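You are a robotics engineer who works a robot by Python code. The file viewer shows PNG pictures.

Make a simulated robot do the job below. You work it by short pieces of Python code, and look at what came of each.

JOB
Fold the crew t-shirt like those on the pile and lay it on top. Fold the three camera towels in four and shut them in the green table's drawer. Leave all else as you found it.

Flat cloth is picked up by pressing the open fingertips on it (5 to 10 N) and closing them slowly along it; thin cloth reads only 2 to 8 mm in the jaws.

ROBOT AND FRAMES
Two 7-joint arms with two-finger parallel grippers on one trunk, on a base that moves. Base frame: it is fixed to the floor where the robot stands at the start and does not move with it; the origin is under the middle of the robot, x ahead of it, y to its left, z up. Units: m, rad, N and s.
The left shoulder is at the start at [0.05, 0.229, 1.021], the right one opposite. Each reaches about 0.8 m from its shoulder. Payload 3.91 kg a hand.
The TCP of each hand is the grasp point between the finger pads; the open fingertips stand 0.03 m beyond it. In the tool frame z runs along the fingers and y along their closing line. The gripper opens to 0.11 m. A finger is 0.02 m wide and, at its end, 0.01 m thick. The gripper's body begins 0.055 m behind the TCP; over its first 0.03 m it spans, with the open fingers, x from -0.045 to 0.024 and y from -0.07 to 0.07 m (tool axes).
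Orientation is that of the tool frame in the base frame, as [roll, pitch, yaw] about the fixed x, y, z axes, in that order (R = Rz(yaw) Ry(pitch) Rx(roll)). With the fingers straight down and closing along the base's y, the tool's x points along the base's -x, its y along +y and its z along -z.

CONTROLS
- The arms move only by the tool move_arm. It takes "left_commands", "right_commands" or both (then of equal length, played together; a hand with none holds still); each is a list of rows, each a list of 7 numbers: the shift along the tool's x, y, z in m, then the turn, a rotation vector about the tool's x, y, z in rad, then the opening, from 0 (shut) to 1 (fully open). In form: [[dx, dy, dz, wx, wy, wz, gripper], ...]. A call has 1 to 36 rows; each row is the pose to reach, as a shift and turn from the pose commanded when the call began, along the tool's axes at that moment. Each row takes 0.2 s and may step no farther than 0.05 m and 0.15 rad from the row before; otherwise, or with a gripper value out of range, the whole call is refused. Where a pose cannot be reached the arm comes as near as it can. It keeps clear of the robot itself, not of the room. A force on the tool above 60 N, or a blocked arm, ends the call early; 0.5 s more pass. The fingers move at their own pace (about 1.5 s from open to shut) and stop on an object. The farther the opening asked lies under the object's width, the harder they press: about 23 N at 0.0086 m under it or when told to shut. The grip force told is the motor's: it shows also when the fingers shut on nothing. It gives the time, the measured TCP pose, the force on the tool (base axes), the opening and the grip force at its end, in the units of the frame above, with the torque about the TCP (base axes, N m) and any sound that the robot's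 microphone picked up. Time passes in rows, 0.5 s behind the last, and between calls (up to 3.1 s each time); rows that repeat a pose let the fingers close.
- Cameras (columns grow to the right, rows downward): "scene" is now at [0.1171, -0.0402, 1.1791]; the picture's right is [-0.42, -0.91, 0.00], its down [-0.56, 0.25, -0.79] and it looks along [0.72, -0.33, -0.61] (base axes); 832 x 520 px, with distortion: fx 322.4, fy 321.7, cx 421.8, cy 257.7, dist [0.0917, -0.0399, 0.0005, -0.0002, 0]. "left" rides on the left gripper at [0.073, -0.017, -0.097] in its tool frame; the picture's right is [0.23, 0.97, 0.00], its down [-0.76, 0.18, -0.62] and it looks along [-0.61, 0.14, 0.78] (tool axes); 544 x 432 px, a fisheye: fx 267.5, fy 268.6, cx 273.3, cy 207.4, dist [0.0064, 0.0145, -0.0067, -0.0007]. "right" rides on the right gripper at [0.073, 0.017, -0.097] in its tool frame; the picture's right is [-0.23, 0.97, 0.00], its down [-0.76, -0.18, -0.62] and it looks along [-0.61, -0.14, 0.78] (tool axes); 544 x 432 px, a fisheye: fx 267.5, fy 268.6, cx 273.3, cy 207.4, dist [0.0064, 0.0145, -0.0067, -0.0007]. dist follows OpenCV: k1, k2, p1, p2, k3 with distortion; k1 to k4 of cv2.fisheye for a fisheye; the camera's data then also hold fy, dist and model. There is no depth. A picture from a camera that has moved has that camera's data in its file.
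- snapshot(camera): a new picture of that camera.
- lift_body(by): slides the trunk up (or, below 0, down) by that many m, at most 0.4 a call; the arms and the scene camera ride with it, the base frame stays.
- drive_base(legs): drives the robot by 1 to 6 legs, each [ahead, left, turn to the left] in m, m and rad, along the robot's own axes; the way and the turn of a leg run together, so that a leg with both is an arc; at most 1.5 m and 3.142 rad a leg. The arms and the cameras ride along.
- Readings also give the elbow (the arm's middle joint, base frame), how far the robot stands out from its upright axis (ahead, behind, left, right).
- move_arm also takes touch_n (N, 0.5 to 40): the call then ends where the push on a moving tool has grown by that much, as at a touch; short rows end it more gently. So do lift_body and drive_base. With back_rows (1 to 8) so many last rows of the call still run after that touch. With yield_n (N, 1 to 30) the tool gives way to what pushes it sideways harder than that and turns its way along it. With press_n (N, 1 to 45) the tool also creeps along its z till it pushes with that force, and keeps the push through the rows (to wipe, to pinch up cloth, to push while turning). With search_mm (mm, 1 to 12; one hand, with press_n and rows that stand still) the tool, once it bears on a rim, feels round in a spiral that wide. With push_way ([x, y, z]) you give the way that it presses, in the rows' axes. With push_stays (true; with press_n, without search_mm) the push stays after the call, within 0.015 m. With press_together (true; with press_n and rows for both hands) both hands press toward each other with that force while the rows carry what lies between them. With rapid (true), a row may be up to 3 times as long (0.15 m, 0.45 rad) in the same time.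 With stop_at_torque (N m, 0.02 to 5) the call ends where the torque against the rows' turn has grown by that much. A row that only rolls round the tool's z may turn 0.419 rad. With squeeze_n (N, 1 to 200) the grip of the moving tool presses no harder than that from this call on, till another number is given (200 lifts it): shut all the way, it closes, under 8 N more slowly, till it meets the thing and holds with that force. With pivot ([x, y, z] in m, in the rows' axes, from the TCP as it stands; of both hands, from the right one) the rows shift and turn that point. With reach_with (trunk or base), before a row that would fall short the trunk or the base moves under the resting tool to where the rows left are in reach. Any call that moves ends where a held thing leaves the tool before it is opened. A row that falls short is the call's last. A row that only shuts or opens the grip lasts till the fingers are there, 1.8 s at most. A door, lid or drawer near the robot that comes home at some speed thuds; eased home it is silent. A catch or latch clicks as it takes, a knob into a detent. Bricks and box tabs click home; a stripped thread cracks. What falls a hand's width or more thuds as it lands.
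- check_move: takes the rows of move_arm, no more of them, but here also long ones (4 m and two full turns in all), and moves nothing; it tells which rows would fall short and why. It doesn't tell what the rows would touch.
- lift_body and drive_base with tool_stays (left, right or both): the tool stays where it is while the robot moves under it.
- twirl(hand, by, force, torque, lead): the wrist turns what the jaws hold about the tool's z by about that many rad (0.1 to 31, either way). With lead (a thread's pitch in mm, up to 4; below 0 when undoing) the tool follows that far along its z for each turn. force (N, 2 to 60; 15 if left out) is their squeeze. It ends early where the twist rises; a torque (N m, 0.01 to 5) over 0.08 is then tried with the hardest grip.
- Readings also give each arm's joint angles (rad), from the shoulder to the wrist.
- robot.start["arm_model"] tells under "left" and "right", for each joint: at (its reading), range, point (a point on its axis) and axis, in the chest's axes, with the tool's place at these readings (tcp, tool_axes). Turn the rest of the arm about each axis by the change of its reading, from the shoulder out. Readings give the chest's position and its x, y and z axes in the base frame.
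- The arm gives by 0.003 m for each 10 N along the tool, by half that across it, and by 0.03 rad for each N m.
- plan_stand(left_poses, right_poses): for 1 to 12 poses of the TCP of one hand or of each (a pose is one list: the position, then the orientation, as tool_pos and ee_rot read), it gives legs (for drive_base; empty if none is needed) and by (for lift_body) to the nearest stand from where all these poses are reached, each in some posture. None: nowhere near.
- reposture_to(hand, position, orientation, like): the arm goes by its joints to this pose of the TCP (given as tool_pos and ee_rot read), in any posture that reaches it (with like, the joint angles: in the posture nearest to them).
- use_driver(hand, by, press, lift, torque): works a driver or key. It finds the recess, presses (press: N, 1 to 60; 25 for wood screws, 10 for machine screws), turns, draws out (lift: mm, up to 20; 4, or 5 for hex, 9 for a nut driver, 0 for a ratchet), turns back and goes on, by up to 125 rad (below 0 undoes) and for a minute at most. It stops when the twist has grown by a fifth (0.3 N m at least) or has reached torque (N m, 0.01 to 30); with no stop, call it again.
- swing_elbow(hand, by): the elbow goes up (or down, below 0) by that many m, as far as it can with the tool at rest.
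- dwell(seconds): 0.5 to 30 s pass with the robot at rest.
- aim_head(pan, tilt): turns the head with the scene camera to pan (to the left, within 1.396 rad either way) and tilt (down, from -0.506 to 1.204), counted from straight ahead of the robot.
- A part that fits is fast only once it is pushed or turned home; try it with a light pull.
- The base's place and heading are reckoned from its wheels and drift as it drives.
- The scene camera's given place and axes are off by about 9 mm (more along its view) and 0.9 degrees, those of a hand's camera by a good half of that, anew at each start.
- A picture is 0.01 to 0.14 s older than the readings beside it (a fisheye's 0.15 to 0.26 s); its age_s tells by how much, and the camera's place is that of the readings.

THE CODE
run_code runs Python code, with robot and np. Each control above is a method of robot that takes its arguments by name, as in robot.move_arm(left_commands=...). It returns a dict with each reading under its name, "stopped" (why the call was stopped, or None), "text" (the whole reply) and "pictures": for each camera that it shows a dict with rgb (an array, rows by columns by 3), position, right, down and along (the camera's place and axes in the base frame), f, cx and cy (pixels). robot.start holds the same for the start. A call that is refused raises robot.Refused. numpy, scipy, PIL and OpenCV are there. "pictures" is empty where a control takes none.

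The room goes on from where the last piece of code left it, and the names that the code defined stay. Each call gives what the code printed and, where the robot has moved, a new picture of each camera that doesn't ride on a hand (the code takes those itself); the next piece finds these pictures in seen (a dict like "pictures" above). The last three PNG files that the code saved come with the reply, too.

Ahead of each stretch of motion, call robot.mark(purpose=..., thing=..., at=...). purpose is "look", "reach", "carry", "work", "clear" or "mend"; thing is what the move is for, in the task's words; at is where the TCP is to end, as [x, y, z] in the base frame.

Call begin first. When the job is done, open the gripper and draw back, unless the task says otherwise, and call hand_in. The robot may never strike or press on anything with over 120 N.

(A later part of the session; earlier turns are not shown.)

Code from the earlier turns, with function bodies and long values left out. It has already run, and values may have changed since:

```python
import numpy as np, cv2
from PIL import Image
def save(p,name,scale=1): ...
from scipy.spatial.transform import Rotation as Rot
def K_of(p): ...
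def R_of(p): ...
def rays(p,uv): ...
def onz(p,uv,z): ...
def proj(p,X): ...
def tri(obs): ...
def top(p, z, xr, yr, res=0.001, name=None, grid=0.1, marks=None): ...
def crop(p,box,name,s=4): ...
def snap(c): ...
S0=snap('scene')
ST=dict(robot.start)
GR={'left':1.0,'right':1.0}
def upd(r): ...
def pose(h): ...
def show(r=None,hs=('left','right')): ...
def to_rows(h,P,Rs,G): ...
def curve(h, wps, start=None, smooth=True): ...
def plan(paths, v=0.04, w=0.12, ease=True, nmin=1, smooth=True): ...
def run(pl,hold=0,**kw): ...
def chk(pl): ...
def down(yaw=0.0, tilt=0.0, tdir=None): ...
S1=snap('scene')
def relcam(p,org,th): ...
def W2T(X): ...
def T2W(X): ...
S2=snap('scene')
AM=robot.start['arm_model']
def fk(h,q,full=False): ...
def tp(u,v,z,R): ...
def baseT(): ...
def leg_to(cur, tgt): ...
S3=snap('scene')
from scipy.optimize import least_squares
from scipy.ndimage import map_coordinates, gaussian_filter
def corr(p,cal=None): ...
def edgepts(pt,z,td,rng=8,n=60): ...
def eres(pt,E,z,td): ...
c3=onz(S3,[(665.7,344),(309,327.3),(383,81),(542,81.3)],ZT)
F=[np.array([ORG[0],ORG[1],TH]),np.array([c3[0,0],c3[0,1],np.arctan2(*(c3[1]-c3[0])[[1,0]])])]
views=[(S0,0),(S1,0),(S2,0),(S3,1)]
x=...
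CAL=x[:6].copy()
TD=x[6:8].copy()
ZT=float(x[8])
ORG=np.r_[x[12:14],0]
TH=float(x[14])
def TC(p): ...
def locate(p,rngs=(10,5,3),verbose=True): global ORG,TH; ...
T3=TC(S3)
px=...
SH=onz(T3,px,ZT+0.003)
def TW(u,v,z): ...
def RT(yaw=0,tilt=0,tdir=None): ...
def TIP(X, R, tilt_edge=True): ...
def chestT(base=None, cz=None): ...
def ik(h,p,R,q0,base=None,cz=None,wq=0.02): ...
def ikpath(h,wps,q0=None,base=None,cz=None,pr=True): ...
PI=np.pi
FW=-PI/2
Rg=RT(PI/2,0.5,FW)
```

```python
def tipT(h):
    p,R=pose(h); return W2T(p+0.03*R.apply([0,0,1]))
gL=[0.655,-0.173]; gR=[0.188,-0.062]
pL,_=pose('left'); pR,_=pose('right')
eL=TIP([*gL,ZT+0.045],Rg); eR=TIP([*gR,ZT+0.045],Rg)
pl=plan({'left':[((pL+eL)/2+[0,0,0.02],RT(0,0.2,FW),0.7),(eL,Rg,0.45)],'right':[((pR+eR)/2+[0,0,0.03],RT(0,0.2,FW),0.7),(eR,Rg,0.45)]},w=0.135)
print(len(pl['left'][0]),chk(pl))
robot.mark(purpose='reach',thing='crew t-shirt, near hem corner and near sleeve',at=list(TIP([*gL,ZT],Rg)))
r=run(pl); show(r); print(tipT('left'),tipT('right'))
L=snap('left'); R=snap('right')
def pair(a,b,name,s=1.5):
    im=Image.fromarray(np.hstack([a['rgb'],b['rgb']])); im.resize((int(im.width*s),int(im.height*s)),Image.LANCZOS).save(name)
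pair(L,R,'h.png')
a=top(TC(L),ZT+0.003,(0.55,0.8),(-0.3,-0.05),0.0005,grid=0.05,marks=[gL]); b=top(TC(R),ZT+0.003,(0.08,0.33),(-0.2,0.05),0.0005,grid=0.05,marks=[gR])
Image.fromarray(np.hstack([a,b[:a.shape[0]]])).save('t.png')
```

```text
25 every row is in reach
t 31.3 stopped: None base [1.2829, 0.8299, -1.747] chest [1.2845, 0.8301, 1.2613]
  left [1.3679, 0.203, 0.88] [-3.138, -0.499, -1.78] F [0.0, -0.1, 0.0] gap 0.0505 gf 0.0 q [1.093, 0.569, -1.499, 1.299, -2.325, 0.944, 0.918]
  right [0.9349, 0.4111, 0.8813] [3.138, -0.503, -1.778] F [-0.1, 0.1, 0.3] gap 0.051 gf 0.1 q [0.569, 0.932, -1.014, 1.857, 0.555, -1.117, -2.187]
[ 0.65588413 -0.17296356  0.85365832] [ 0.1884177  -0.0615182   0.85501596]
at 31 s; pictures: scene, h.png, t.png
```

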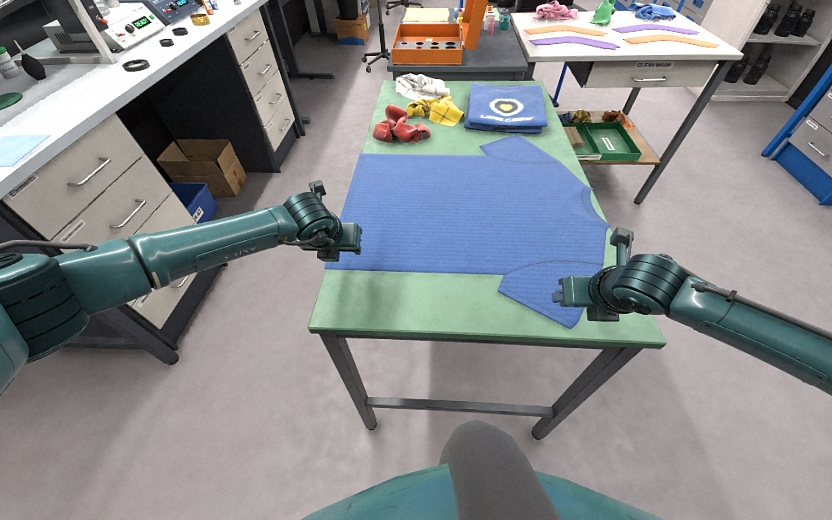

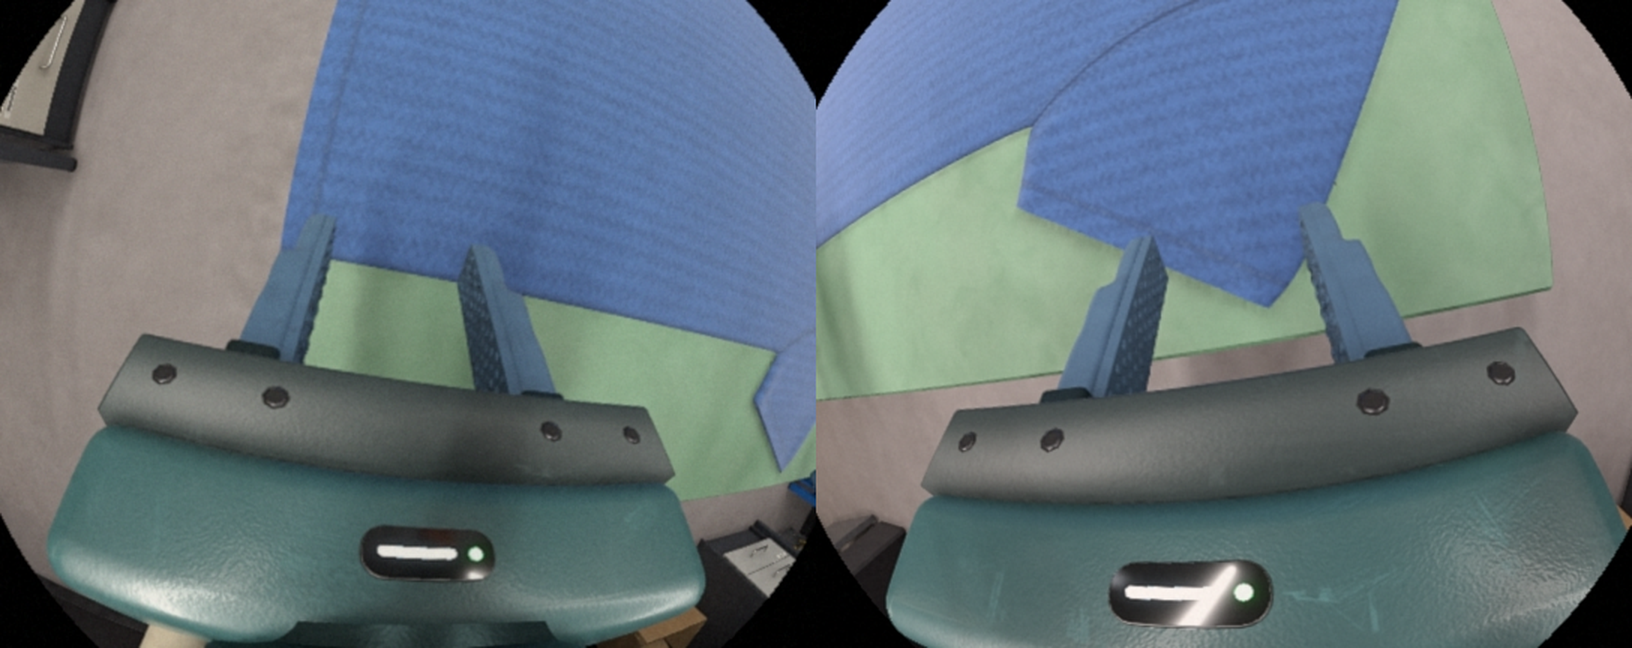

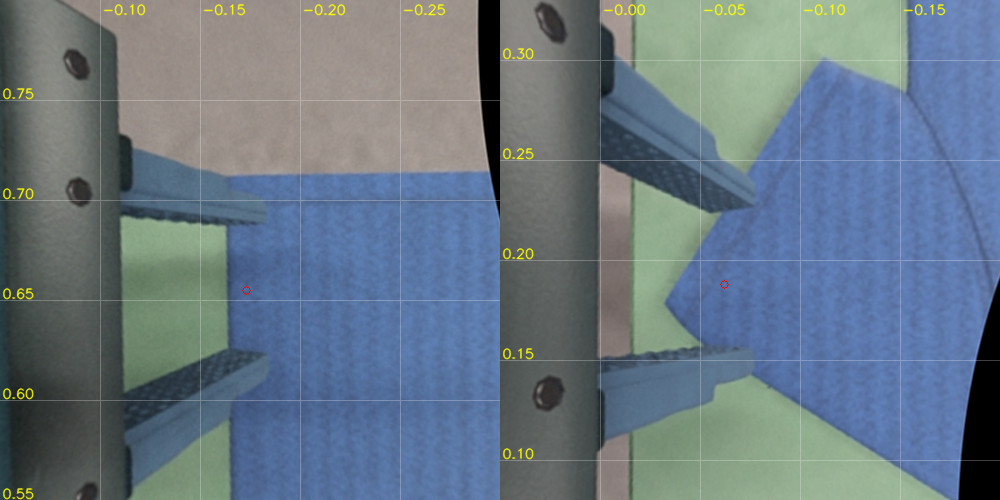

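```python
TL,TR=TC(L),TC(R)
def hp(x,y,right=False,s=1.5): return ((x+0.5)/s-0.5-(544 if right else 0),(y+0.5)/s-0.5)
print(tri([(T3,px[3]),(TR,hp(1268,307,1))]))
print(tri([(T3,px[2]),(TR,hp(1018,206,1))]))
print(tri([(T3,px[1]),(TR,hp(1031,126,1)),(TL,hp(777,352))]))
print(tri([(TR,hp(1031,126,1)),(TL,hp(777,352))]))
print(tri([(TR,hp(1018,206,1)),(TL,hp(755,398))]))
print(tri([(TR,hp(1268,307,1)),(TL,hp(781,471))]))
print(tri([(T3,(665.7,344)),(TR,hp(1551,287,1))]))
for z in (0.812,0.805,0.80,0.795):
    print(z,onz(TR,[hp(1268,307,1),hp(1018,206,1),hp(1031,126,1),hp(1551,287,1)],z)[:,:2].round(3).tolist(),onz(TL,[hp(335,260),hp(282,250)],z)[:,:2].round(3).tolist(),onz(T3,px[[3,2,1,0]],z)[:,:2].round(3).tolist())
```

```text
(array([ 0.17285693, -0.02642767,  0.80358095]), [0.007356784785894388, 0.0073567847858944406])
(array([ 0.30287715, -0.11093475,  0.80646088]), [0.001996431270881458, 0.0019964312708814365])
(array([ 0.28958159, -0.16549644,  0.7879264 ]), [0.011595640350531653, 0.008273783678837118, 0.007852353741593003])
(array([ 0.30042376, -0.16680761,  0.78507585]), [0.0007149507920037158, 0.0007149507920037897])
(array([ 0.31754035, -0.12005065,  0.78644102]), [0.002279331744132295, 0.0022793317441322162])
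(array([ 0.17854478, -0.03249239,  0.78223125]), [0.005441371374723587, 0.005441371374723556])
(array([-0.00987189, -0.00740932,  0.78449653]), [0.005644181598501294, 0.0056441815985013005])
0.812 [[0.179, -0.032], [0.301, -0.111], [0.284, -0.153], [0.019, -0.015]] [[0.685, -0.163], [0.711, -0.163]] [[0.17, -0.018], [0.304, -0.105], [0.284, -0.15], [0.703, -0.151]]
0.805 [[0.179, -0.031], [0.305, -0.113], [0.289, -0.157], [0.014, -0.013]] [[0.686, -0.162], [0.713, -0.162]] [[0.167, -0.022], [0.302, -0.11], [0.282, -0.155], [0.706, -0.157]]
0.8 [[0.179, -0.03], [0.309, -0.114], [0.292, -0.159], [0.01, -0.012]] [[0.686, -0.162], [0.714, -0.162]] [[0.165, -0.025], [0.301, -0.113], [0.281, -0.159], [0.708, -0.161]]
0.795 [[0.179, -0.029], [0.312, -0.116], [0.295, -0.161], [0.006, -0.011]] [[0.686, -0.162], [0.715, -0.162]] [[0.163, -0.027], [0.3, -0.117], [0.28, -0.163], [0.71, -0.165]]
at 31 s; pictures: none, as the robot has not moved
```

```python
gL=[0.667,-0.184]; gR=[0.195,-0.070]
pl=plan({'left':[(TIP([*gL,0.825],Rg),),(TIP([*gL,0.775],Rg),)],'right':[(TIP([*gR,0.825],Rg),),(TIP([*gR,0.775],Rg),)]},v=0.005,ease=False)
r=run(pl,touch_n=3); show(r); print(tipT('left'),tipT('right')); print(r['text'][:300])
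pair(snap('left'),snap('right'),'h.png')
```

```text
STOPPED stopped in row 13 (right hand): the force on the tool changed by as much as was asked; the commanded pose now lies on the row's line, as far along as the tool got
t 34.5 stopped: stopped in row 13 (right hand): the force on the tool changed by as much as was asked; the commanded pose now lies on the row's line, as far along as the tool got base [1.2829, 0.8299, -1.747] chest [1.2845, 0.8305, 1.2611]
  left [1.3756, 0.1905, 0.8306] [-3.138, -0.504, -1.784] F [-0.2, -0.7, 1.2] gap 0.0493 gf 0.2 q [1.042, 0.494, -1.536, 1.096, -2.314, 0.796, 0.862]
  right [0.9393, 0.4011, 0.8307] [3.138, -0.497, -1.782] F [0.1, -0.1, 1.1] gap 0.049 gf 0.0 q [0.541, 0.838, -1.054, 1.695, 0.487, -1.019, -2.19]
[ 0.66600224 -0.18367865  0.80433043] [ 0.19477987 -0.07019965  0.80432966]
t: 34.5
left_tool_pos: [1.3756, 0.1905, 0.8306]
left_ee_rot: [-3.138, -0.504, -1.784]
left_contact_force: [-0.2, -0.7, 1.2]
left_moment: [0.09, 0.01, -0.02]
left_finger_gap: 0.0493
left_gripper_force: 0.2
left_joint angles: [1.042, 0.494, -1.536, 1.096, -2.314, 0.796, 0.862]
left_elbow: [1.5852, 0.4
at 34 s; pictures: scene, h.png
```

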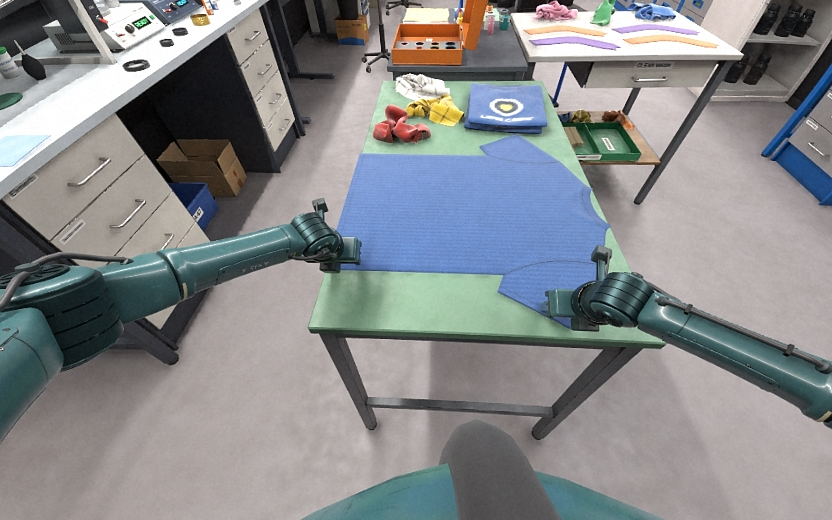

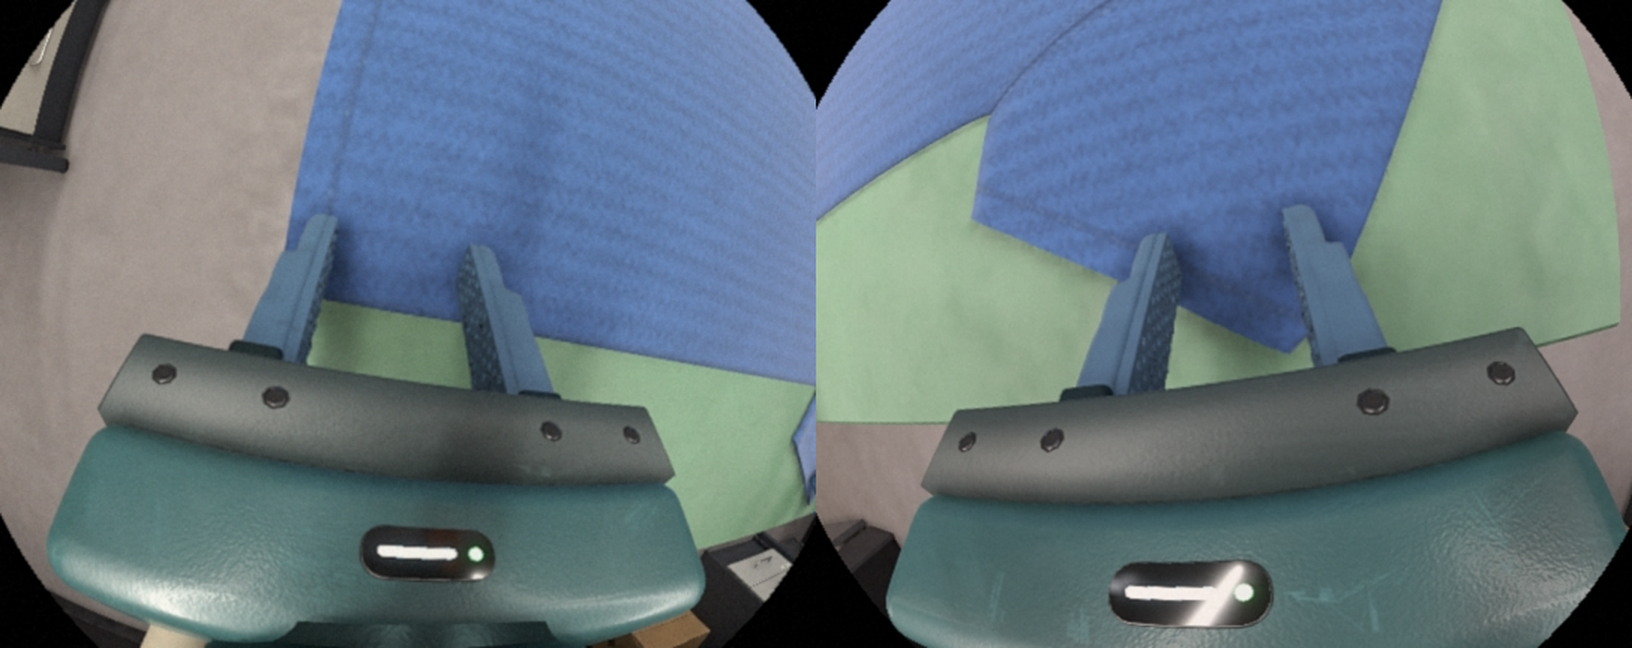

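```python
def pinch(hs,F=7,n=10,pre=3,post=2,way=None):
    args={}
    for h in hs:
        g0=GR[h]; gs=[g0]*pre+list(np.linspace(g0,0,n+1)[1:])+[0]*post
        args[h+'_commands']=[[0,0,0,0,0,0,float(g)] for g in gs]
    pw=way if way is not None else pose(hs[0])[1].inv().apply([0,0,-1])
    r=upd(robot.move_arm(**args,press_n=F,push_way=[float(a) for a in pw]))
    for h in hs: GR[h]=0.0
    return r
GR['left']=GR['right']=0.45
r=pinch(['left','right']); show(r); print(tipT('left'),tipT('right'))
pair(snap('left'),snap('right'),'h.png')
```

```text
t 49.0 stopped: None base [1.2829, 0.8299, -1.747] chest [1.2848, 0.8316, 1.2614]
  left [1.3754, 0.1893, 0.8301] [3.136, -0.505, -1.787] F [-0.4, 1.0, 7.6] gap 0.0037 gf 22.7 q [1.038, 0.49, -1.529, 1.08, -2.295, 0.785, 0.834]
  right [0.9397, 0.4009, 0.8298] [-3.137, -0.504, -1.785] F [0.7, -1.6, 6.0] gap 0.0063 gf 4.1 q [0.538, 0.838, -1.054, 1.691, 0.483, -1.005, -2.185]
[ 0.66574216 -0.18491948  0.80384518] [ 0.19541573 -0.07049432  0.80353054]
at 49 s; pictures: scene, h.png
```

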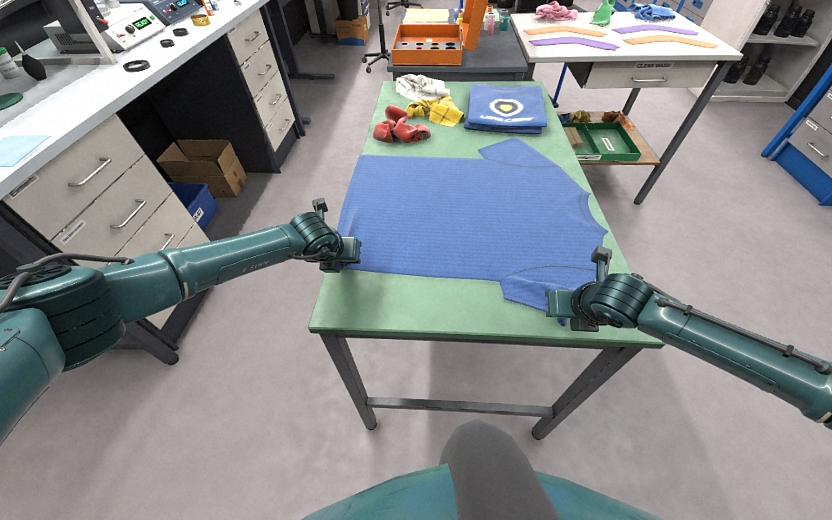

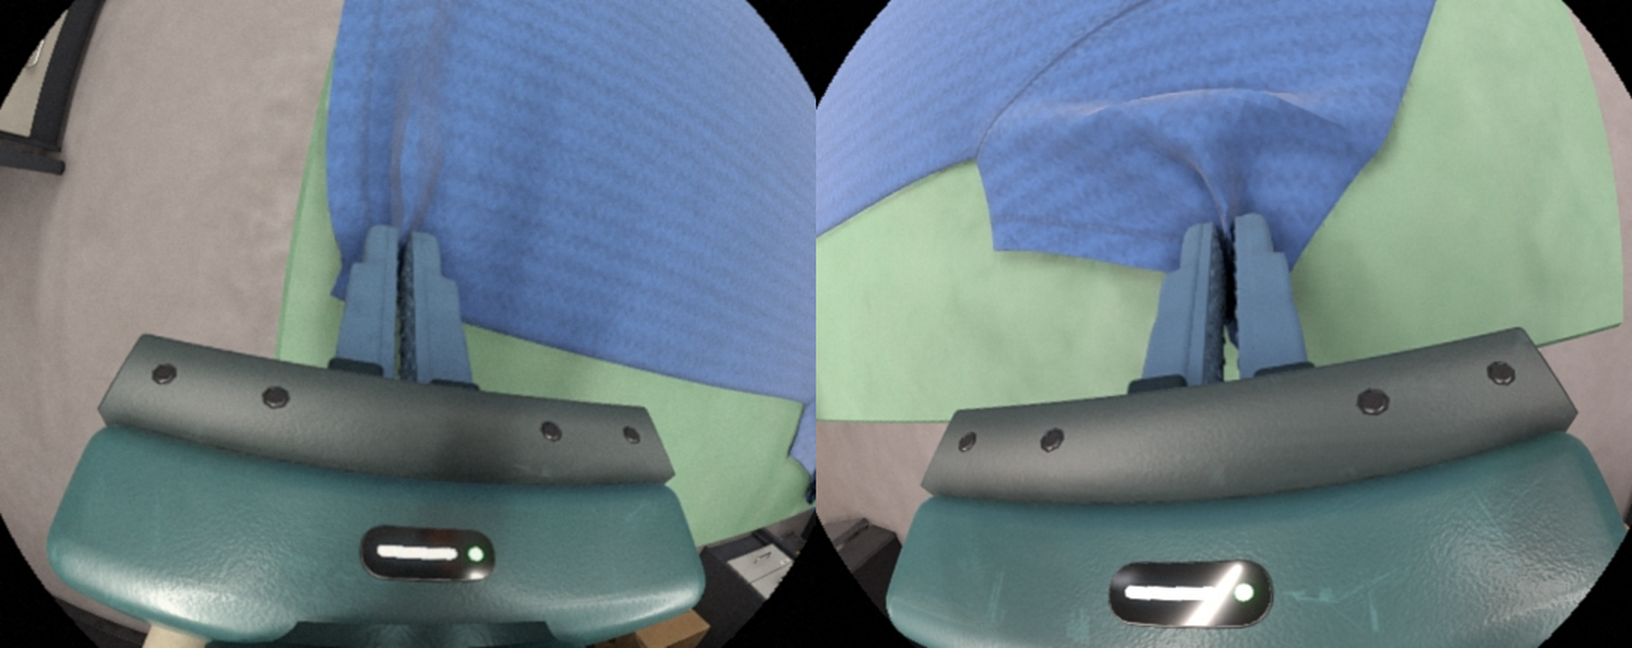

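```python
CAL[5]+=0.016; CAL[3]-=0.007; ZT=0.798
oL=T2W([0.666,-0.184,0]); 
locate(S3)
T3=TC(S3); SH=onz(T3,px,ZT+0.002); print(SH.round(3))
print(onz(TC(R),[hp(1268,307,1),hp(1018,206,1),hp(1031,126,1),hp(1551,287,1)],ZT+0.002)[:,:2].round(3).tolist(),onz(TC(L),[hp(335,260),hp(282,250)],ZT+0.002)[:,:2].round(3).tolist())
tL,tR=tipT('left'),tipT('right'); print(tL,tR)
s=0.21
pl=plan({'left':[(TIP(tL+[0,0.015,0.02],Rg),Rg,0),(TIP(tL+[-0.005,s,0.03],Rg),Rg,0)],'right':[(TIP(tR+[0,0.015,0.02],Rg),Rg,0),(TIP(tR+[-0.002,s,0.03],Rg),Rg,0)]},v=0.02)
print(chk(pl))
robot.mark(purpose='work',thing='crew t-shirt: draw it nearer',at=list(TIP(tL+[0,s,0.03],Rg)))
r=run(pl); show(r); print(tipT('left'),tipT('right'))
pair(snap('left'),snap('right'),'h.png')
S=snap('scene'); top(TC(S),ZT+0.003,(-0.1,0.8),(-0.9,0.3),0.001,'t.png')
```

```text
edges [60, 34, 34, 55] res 0.24 baseT [ 0.44   0.436 -1.533] -> [ 0.432  0.446 -1.533]
[[ 0.702 -0.151  0.8  ]
 [ 0.284 -0.15   0.8  ]
 [ 0.303 -0.105  0.8  ]
 [ 0.17  -0.018  0.8  ]
 [ 0.149 -0.039  0.8  ]
 [ 0.056 -0.189  0.8  ]
 [-0.003 -0.32   0.8  ]
 [-0.002 -0.475  0.8  ]
 [ 0.062 -0.615  0.8  ]
 [ 0.171 -0.783  0.8  ]
 [ 0.305 -0.701  0.8  ]
 [ 0.29  -0.649  0.8  ]
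 [ 0.703 -0.646  0.8  ]]
[[0.171, -0.02], [0.301, -0.104], [0.284, -0.149], [0.002, -0.002]] [[0.678, -0.152], [0.706, -0.152]]
[ 0.65800445 -0.17476395  0.80384518] [ 0.18766397 -0.06039658  0.80353054]
every row is in reach
t 52.0 stopped: None base [1.2829, 0.8299, -1.747] chest [1.2845, 0.8302, 1.2619]
  left [1.4142, 0.3961, 0.8571] [3.141, -0.496, -1.78] F [-0.5, 0.0, 0.0] gap 0.0037 gf 23.1 q [0.834, 0.93, -1.566, 2.03, -2.759, 1.115, 1.372]
  right [0.9831, 0.6068, 0.8567] [3.136, -0.501, -1.782] F [0.4, -0.7, 0.0] gap 0.006 gf 3.3 q [0.11, 1.197, -1.136, 2.346, 0.017, -1.14, -1.703]
[0.65229559 0.03579628 0.83071521] [0.18612853 0.15010245 0.83038733]
at 52 s; pictures: scene, h.png, t.png
```

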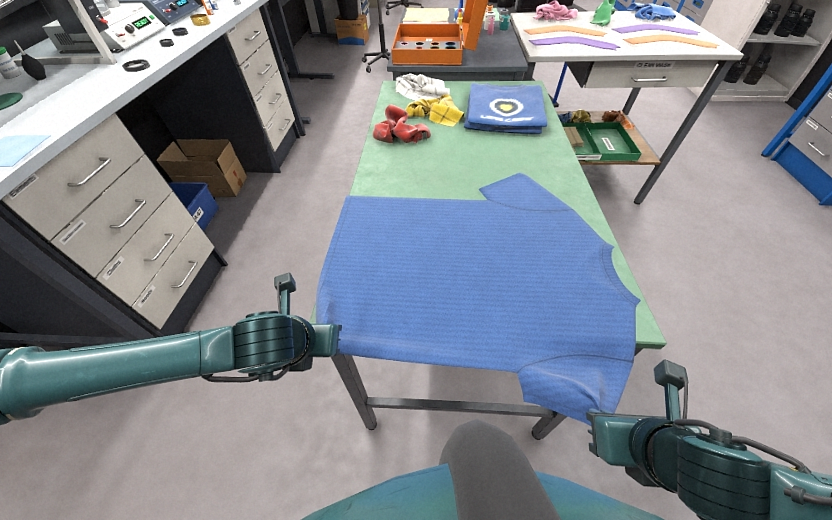

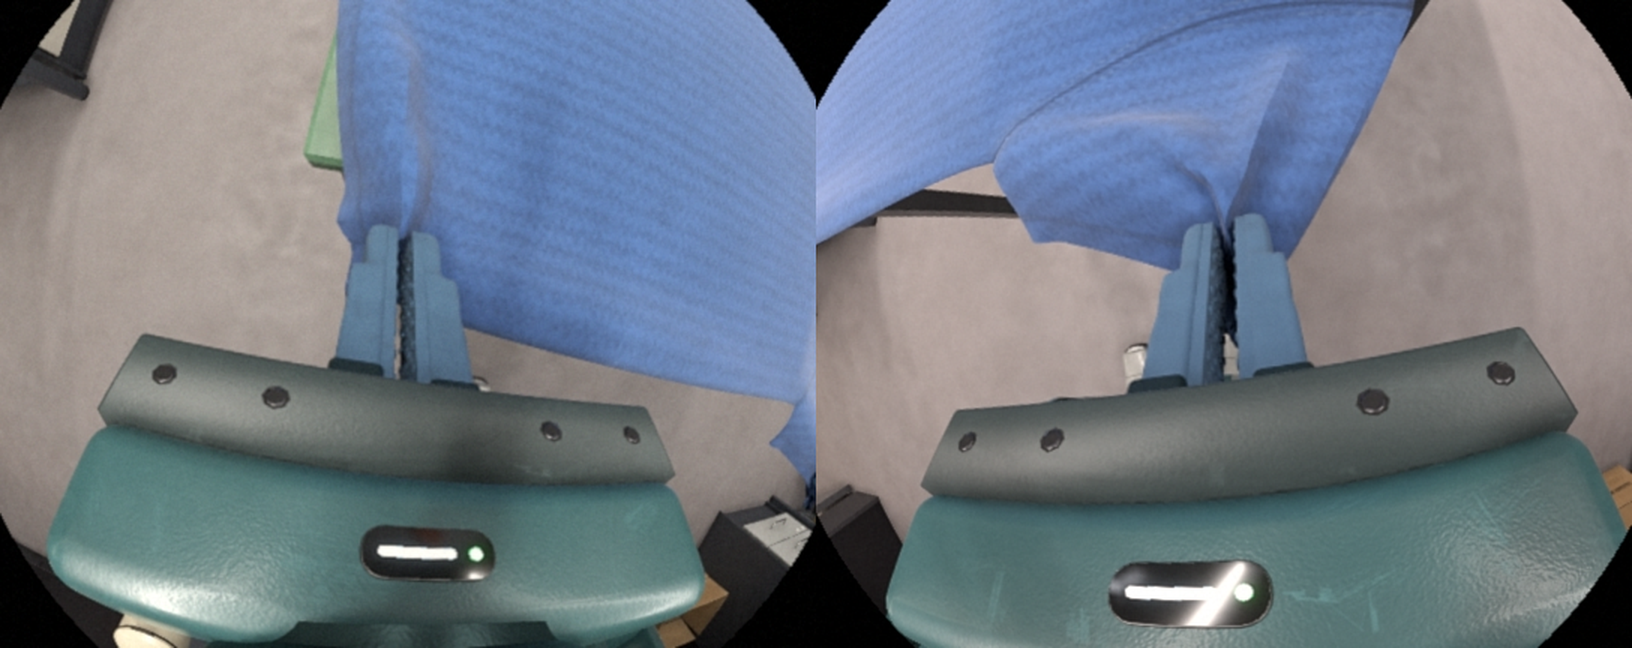

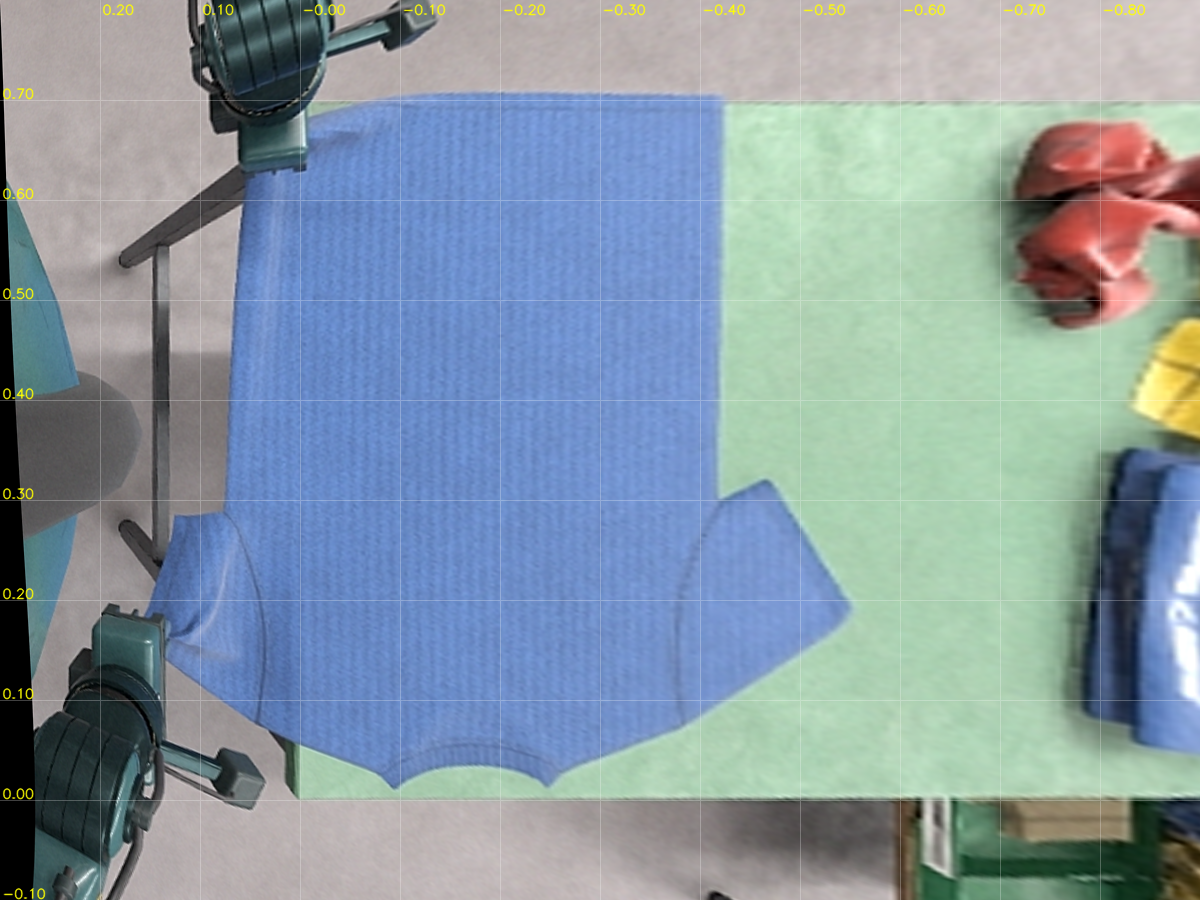

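```python
L=snap('left'); R=snap('right'); TL,TR=TC(L),TC(R)
print(TL['position'],TL['along'],TR['position'],TR['along'],baseT())
crop(L,(0,200,544,432),'c.png',3); crop(R,(0,160,544,392),'c2.png',3)
bt=baseT(); circ=[[bt[0]+0.3*np.cos(a),bt[1]+0.3*np.sin(a)] for a in np.linspace(0,2*PI,36)]
a=top(TL,0.1,(-0.1,1.0),(-0.3,0.8),0.0015,marks=circ); b=top(TR,0.1,(-0.1,1.0),(-0.3,0.8),0.0015,marks=circ)
Image.fromarray(np.hstack([a,b])).save('t.png')
```

```text
[0.66936497 0.03250526 0.978     ] [-0.14262026  0.16059699 -0.9766    ] [0.1697869  0.14753025 0.977     ] [ 0.13728475  0.15761557 -0.9779    ] [ 0.43189929  0.44614    -1.53320862]
at 52 s; pictures: c.png, c2.png, t.png
```

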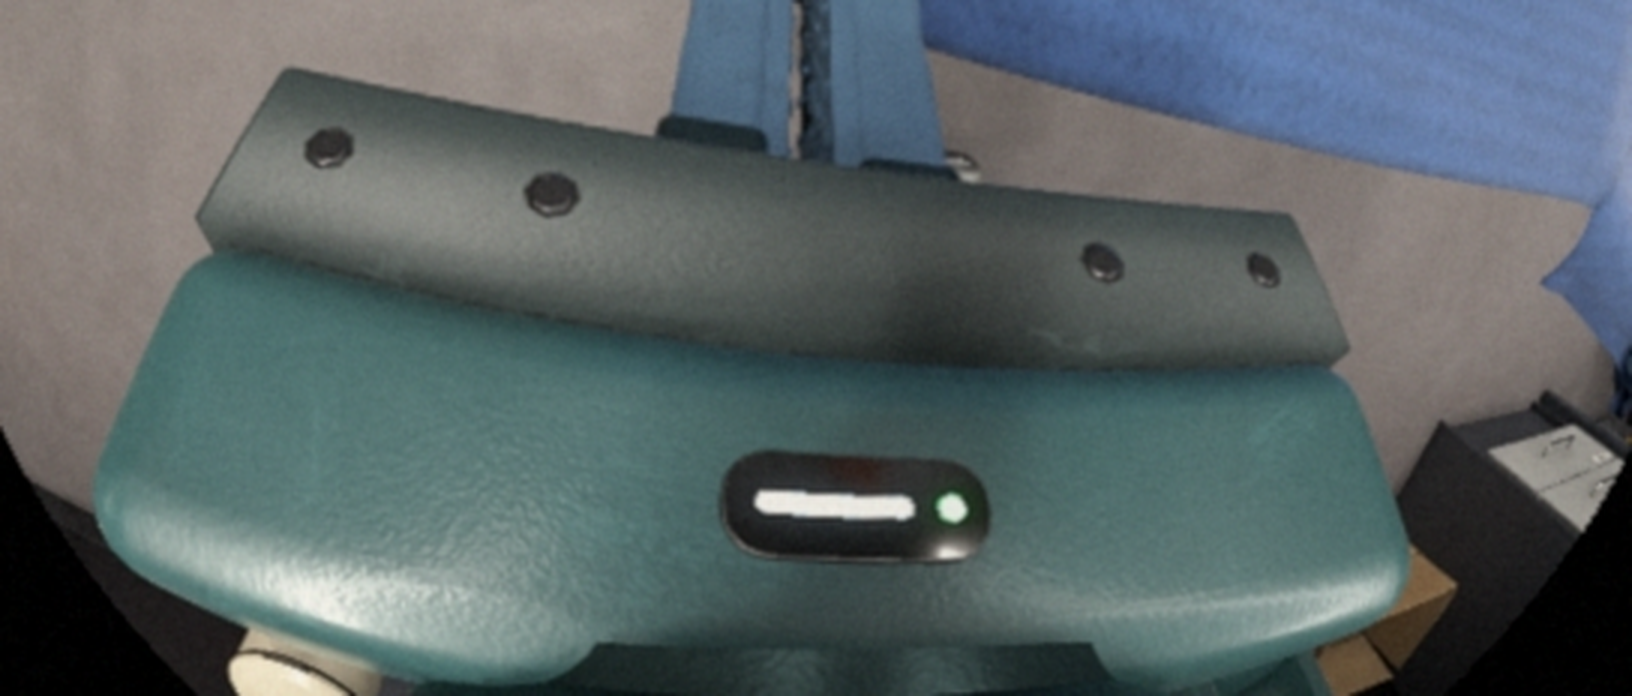

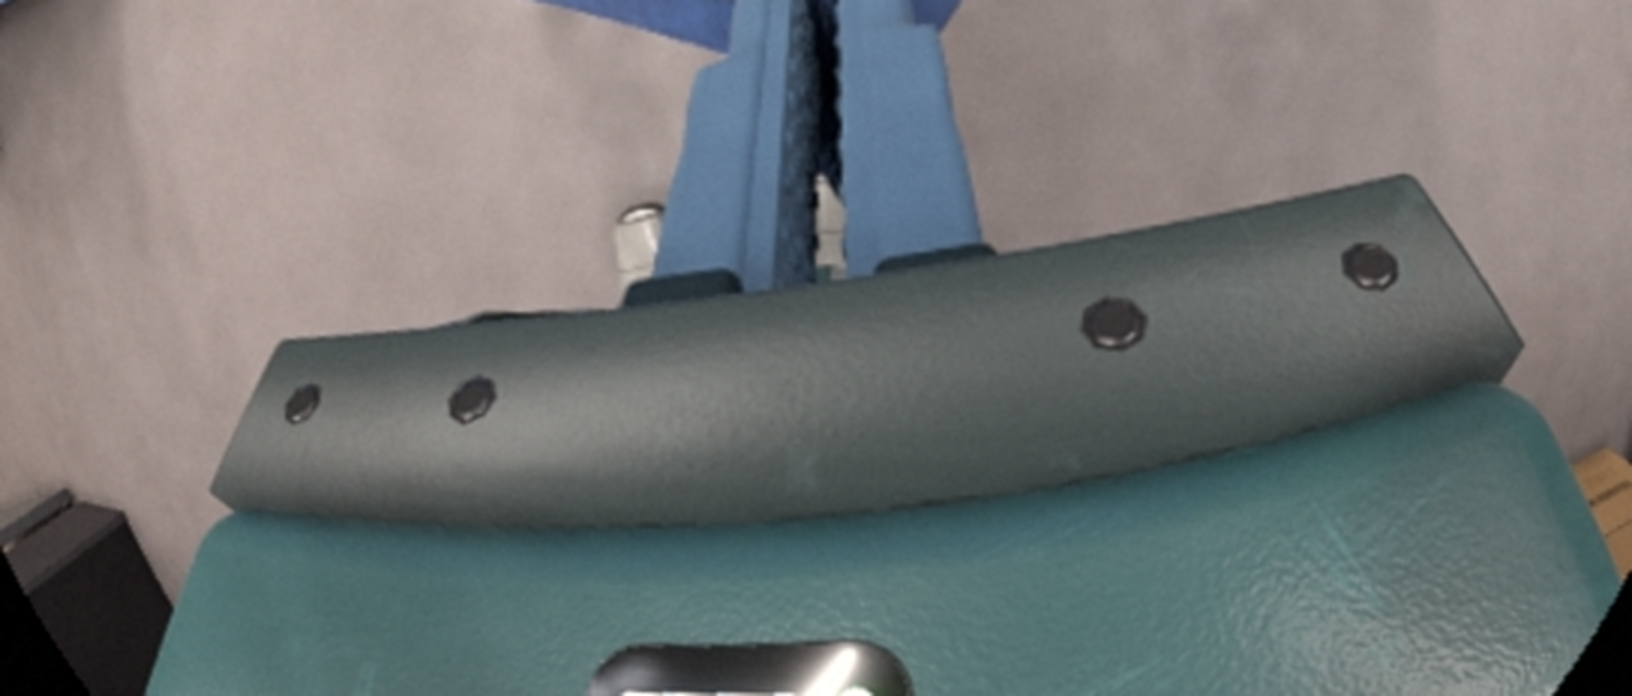

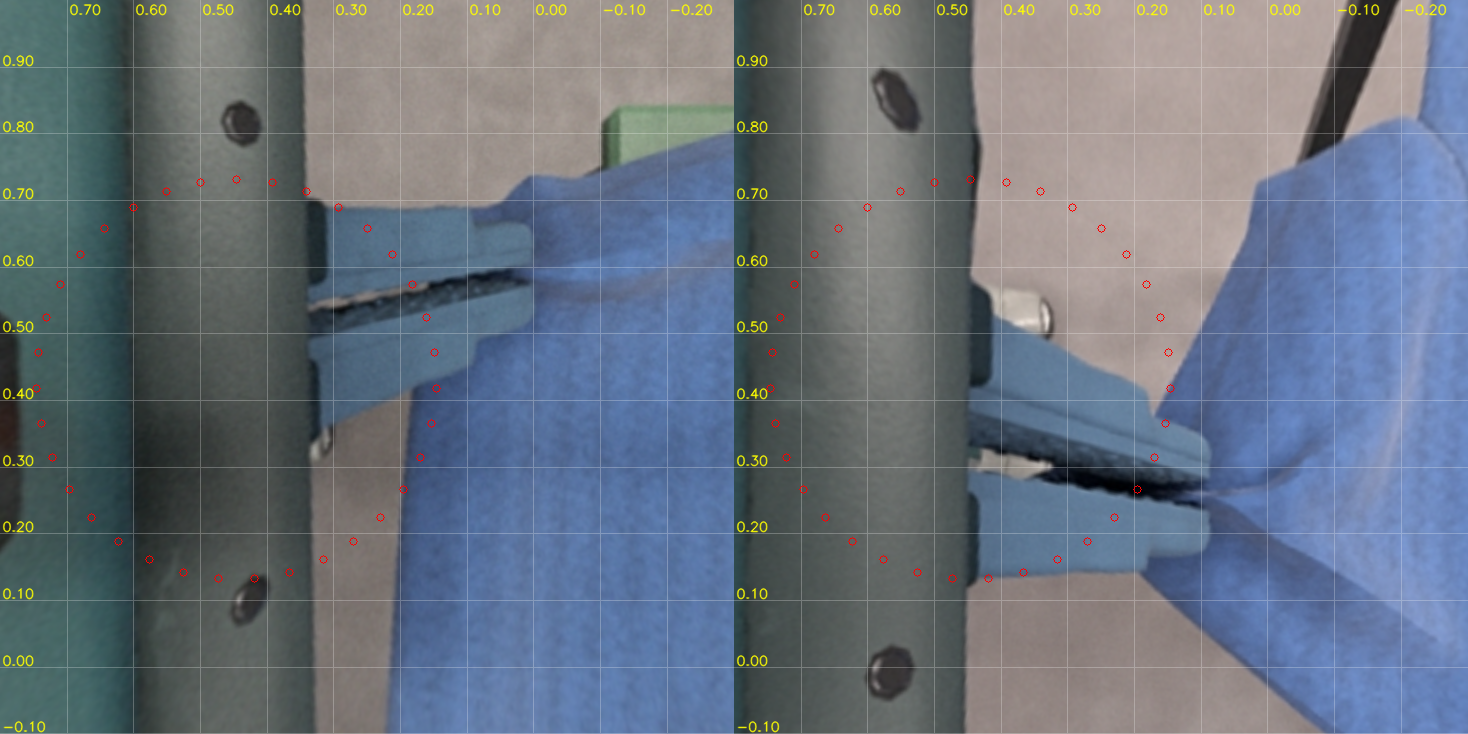

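```python
def P6(X,R): return [float(a) for a in np.r_[TIP(X,R),R.as_euler('xyz')]]
def stand(lp=None,rp=None):
    kw={}
    if lp: kw['left_poses']=lp
    if rp: kw['right_poses']=rp
    r_=robot.plan_stand(**kw)
    if r_.get('legs') is None: return None
    b=baseT().copy()
    for a,l,t in r_['legs']:
        b[:2]+=Rot.from_euler('z',b[2]).apply([a,l,0])[:2]; b[2]+=t
    return b.round(3).tolist(),round(ST['chest position'][2]+r_['by'],3)
for tilt in [0.8,0.6,0.45,0.3,0.15,0,-0.2]:
    Rq=RT(PI/2,tilt,FW)
    print(tilt,stand([P6([0.66,-0.40,0.80],Rq)],[P6([0.205,-0.505,0.80],Rq)]))
for v in [-0.45,-0.5,-0.55,-0.6,-0.65]:
    Rq=RT(PI/2,0.5,FW)
    print(v,stand([P6([0.62,v,0.80],Rq)],[P6([0.2,v,0.80],Rq)]))
```

```text
0.8 None
0.6 None
0.45 None
0.3 None
0.15 ([0.91, -0.286, -2.057], 1.062)
0 ([0.91, -0.286, -2.057], 1.062)
-0.2 ([0.913, -0.361, -2.057], 1.062)
-0.45 ([0.913, -0.361, -2.58], 1.062)
-0.5 ([0.915, -0.436, -2.58], 1.062)
-0.55 ([0.91, -0.286, -2.057], 1.062)
-0.6 ([0.913, -0.361, -2.057], 1.062)
-0.65 ([0.913, -0.361, -2.057], 1.062)
at 52 s; pictures: scene
```

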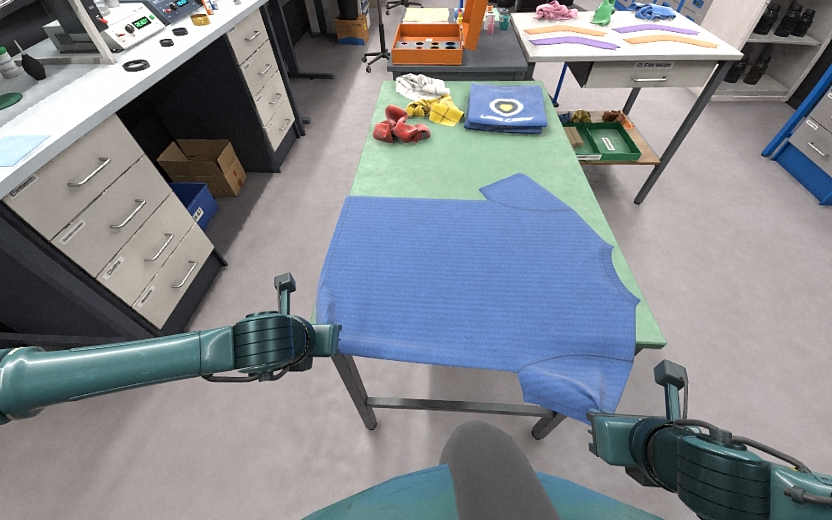

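```python
def arcw(p0,p1,vf_pt,hf,a0,a1,n,R_of_a,z0=None):
    pass
tL,tR=tipT('left'),tipT('right')
vf=-0.036
def arc(t0,Lr,Le,a,hf=0.85,ze=0.012):
    # a in 0..1 : start radius Lr, end radius Le
    ang=a*PI; rad=Lr+(Le-Lr)*a
    z=(t0[2]-ZT)*(1-a)**2+ze*a**2+hf*rad*np.sin(ang)*(1-0.15*(1-a)*(t0[2]-ZT)/0.03*0)
    return np.array([t0[0],vf+rad*np.cos(ang),ZT+z])
def tiltA(a): return 0.5-0.9*a
def wp(t0,Le,a,hf):
    Rq=RT(PI/2,tiltA(a),FW); return (TIP(arc(t0,t0[1]-vf,Le,a,hf),Rq),Rq,0)
A=[0.1,0.2,0.3,0.4,0.5]
print([arc(tL,tL[1]-vf,0.07,a,0.9).round(3).tolist() for a in A]); print([arc(tR,tR[1]-vf,0.18,a,0.9).round(3).tolist() for a in A])
pl=plan({'left':[wp(tL,0.07,a,0.9) for a in A],'right':[wp(tR,0.18,a,0.9) for a in A]},v=0.025)
print(chk(pl))
robot.mark(purpose='work',thing='crew t-shirt: fold the near side in',at=list(wp(tR,0.18,1,0.9)[0]))
r=run(pl); show(r)
pair(snap('left'),snap('right'),'h.png')
```

```text
[[0.652, 0.032, 0.845], [0.652, 0.022, 0.857], [0.652, 0.006, 0.867], [0.652, -0.014, 0.873], [0.652, -0.036, 0.873]]
[[0.186, 0.14, 0.876], [0.186, 0.114, 0.917], [0.186, 0.072, 0.949], [0.186, 0.021, 0.969], [0.186, -0.036, 0.974]]
every row is in reach
t 55.0 stopped: None base [1.2829, 0.8299, -1.747] chest [1.2846, 0.8303, 1.2614]
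  left [1.3965, 0.3134, 0.9032] [-3.14, -0.05, -1.782] F [-0.4, -0.3, 0.2] gap 0.0037 gf 23.0 q [1.126, 0.702, -1.468, 1.56, -1.95, 1.349, 0.846]
  right [0.9399, 0.4114, 1.0032] [-3.14, -0.047, -1.787] F [0.7, 0.3, -0.2] gap 0.006 gf 3.3 q [0.911, 0.833, -0.894, 1.752, 1.14, -1.751, -2.381]
at 55 s; pictures: scene, h.png
```

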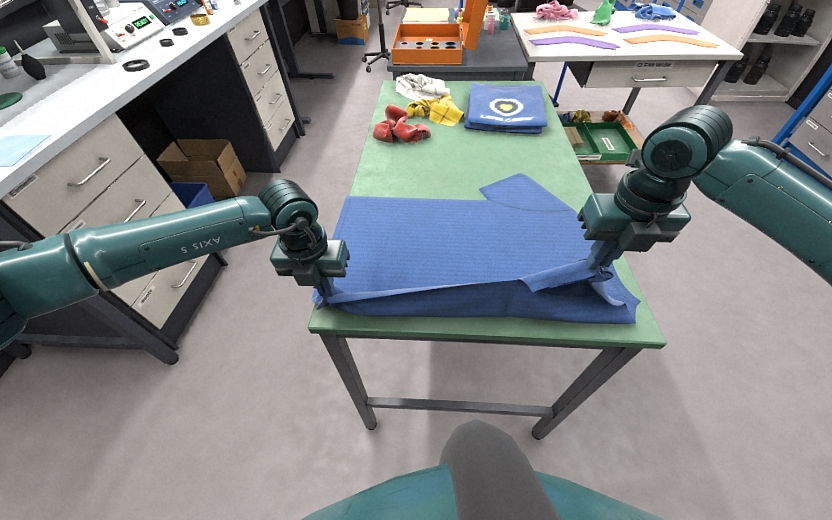

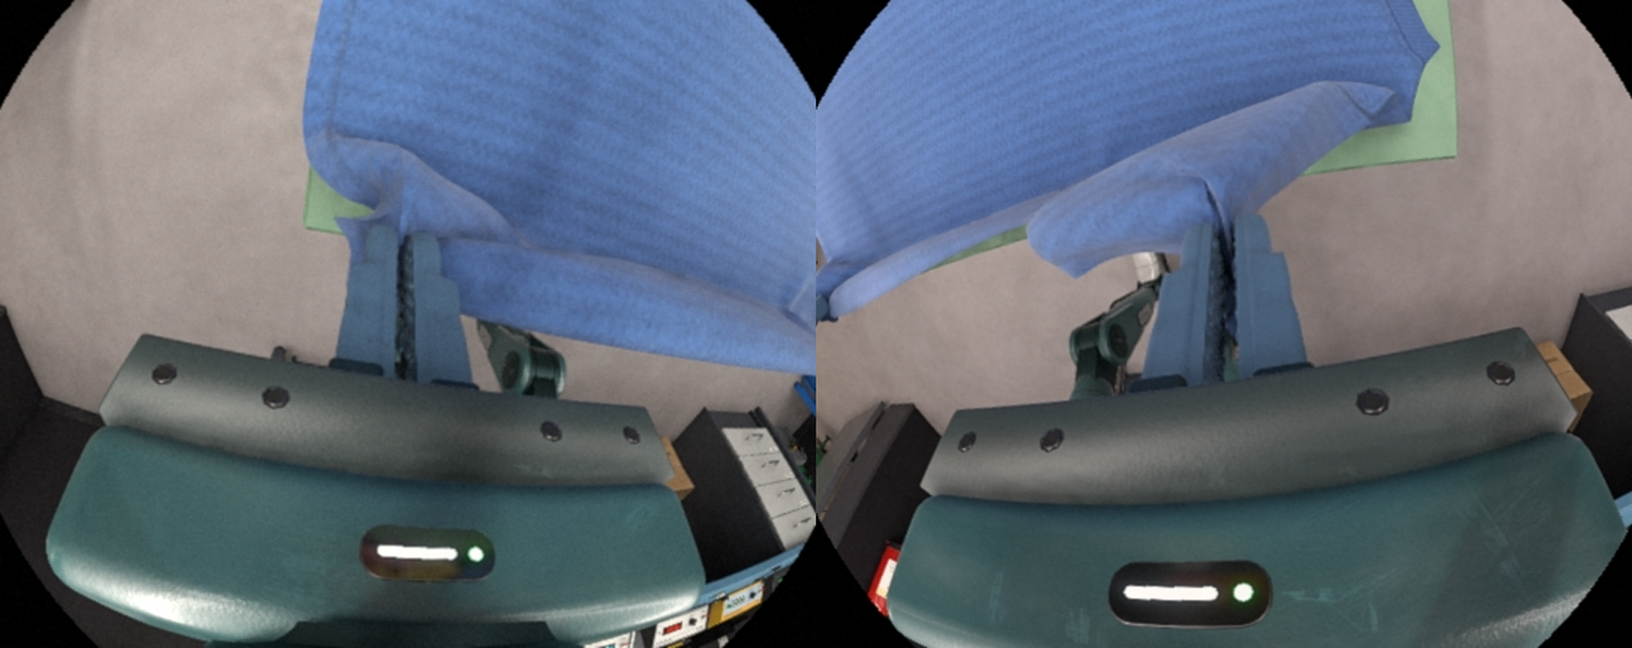

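```python
lg=leg_to(baseT(),[0.42,0.325,np.radians(-75)]); print(lg)
r=upd(robot.drive_base(legs=[lg],tool_stays='both')); show(r); print(baseT(),tipT('left'),tipT('right'),r['stands out'])
S=snap('scene'); locate(S); print(tipT('left'),tipT('right'))
```

```text
[0.11825822369262498, -0.02989502723350367, 0.22421168553147464]
t 58.8 stopped: None base [1.2455, 0.7119, -1.513] chest [1.247, 0.7144, 1.2607]
  left [1.4001, 0.3152, 0.9032] [-3.134, -0.049, -1.774] F [-0.4, -0.3, -0.1] gap 0.0037 gf 23.1 q [1.11, 0.658, -1.557, 1.852, -2.042, 1.396, 0.972]
  right [0.9431, 0.4087, 1.0027] [3.141, -0.047, -1.77] F [0.3, 0.0, -0.3] gap 0.006 gf 3.9 q [0.515, 1.51, -0.787, 2.41, 1.286, -1.412, -1.984]
[ 0.4203864   0.32289142 -1.29920862] [ 0.65587647 -0.03344306  0.87323687] [ 0.18920264 -0.03897452  0.97273313] [0.5, 0.3, 0.46, 0.6]
edges [17, 38, 38, 49] res 0.24 baseT [ 0.42   0.323 -1.299] -> [ 0.423  0.324 -1.311]
[ 0.65414055 -0.03481102  0.87323687] [ 0.18743395 -0.03491939  0.97273313]
at 59 s; pictures: scene
```

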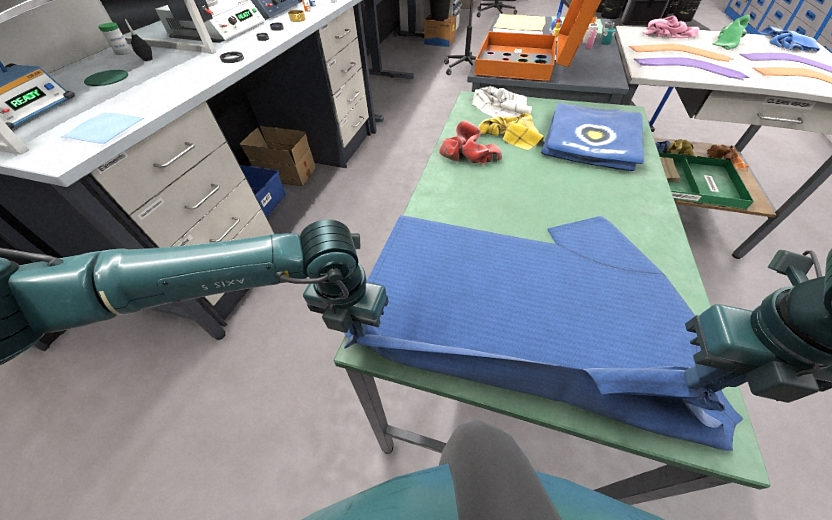

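```python
A=[0.6,0.7,0.8,0.9,1.0]
def arc(t0,Lr,Le,a,hf=0.85,ze=0.02):
    ang=a*PI; rad=Lr+(Le-Lr)*a
    z=(t0[2]-ZT)*(1-a)**2+ze*a**2+hf*rad*np.sin(ang)
    return np.array([t0[0],vf+rad*np.cos(ang),ZT+z])
pl=plan({'left':[wp(tL,0.068,a,0.85) for a in A],'right':[wp(tR,0.18,a,0.85) for a in A]},v=0.025)
print(chk(pl))
r=run(pl); show(r); print(tipT('left'),tipT('right'))
pair(snap('left'),snap('right'),'h.png')
S=snap('scene'); top(TC(S),ZT+0.005,(-0.05,0.75),(-0.65,0.1),0.00075,'t.png',grid=0.05)
```

```text
every row is in reach
t 62.2 stopped: None base [1.2455, 0.7118, -1.513] chest [1.2469, 0.714, 1.2608]
  left [1.3811, 0.2352, 0.8459] [-3.14, 0.398, -1.771] F [-0.5, -0.6, 0.9] gap 0.0037 gf 23.0 q [1.117, 0.141, -1.543, 0.789, -1.712, 1.599, 0.41]
  right [0.9028, 0.2178, 0.8462] [-3.137, 0.4, -1.77] F [0.8, -0.3, 1.4] gap 0.0065 gf 5.1 q [0.883, 0.628, -0.955, 0.819, 1.197, -1.698, -2.808]
[ 0.65138991 -0.10389987  0.8182449 ] [ 0.18640355 -0.21693111  0.81856846]
at 62 s; pictures: scene, h.png, t.png
```

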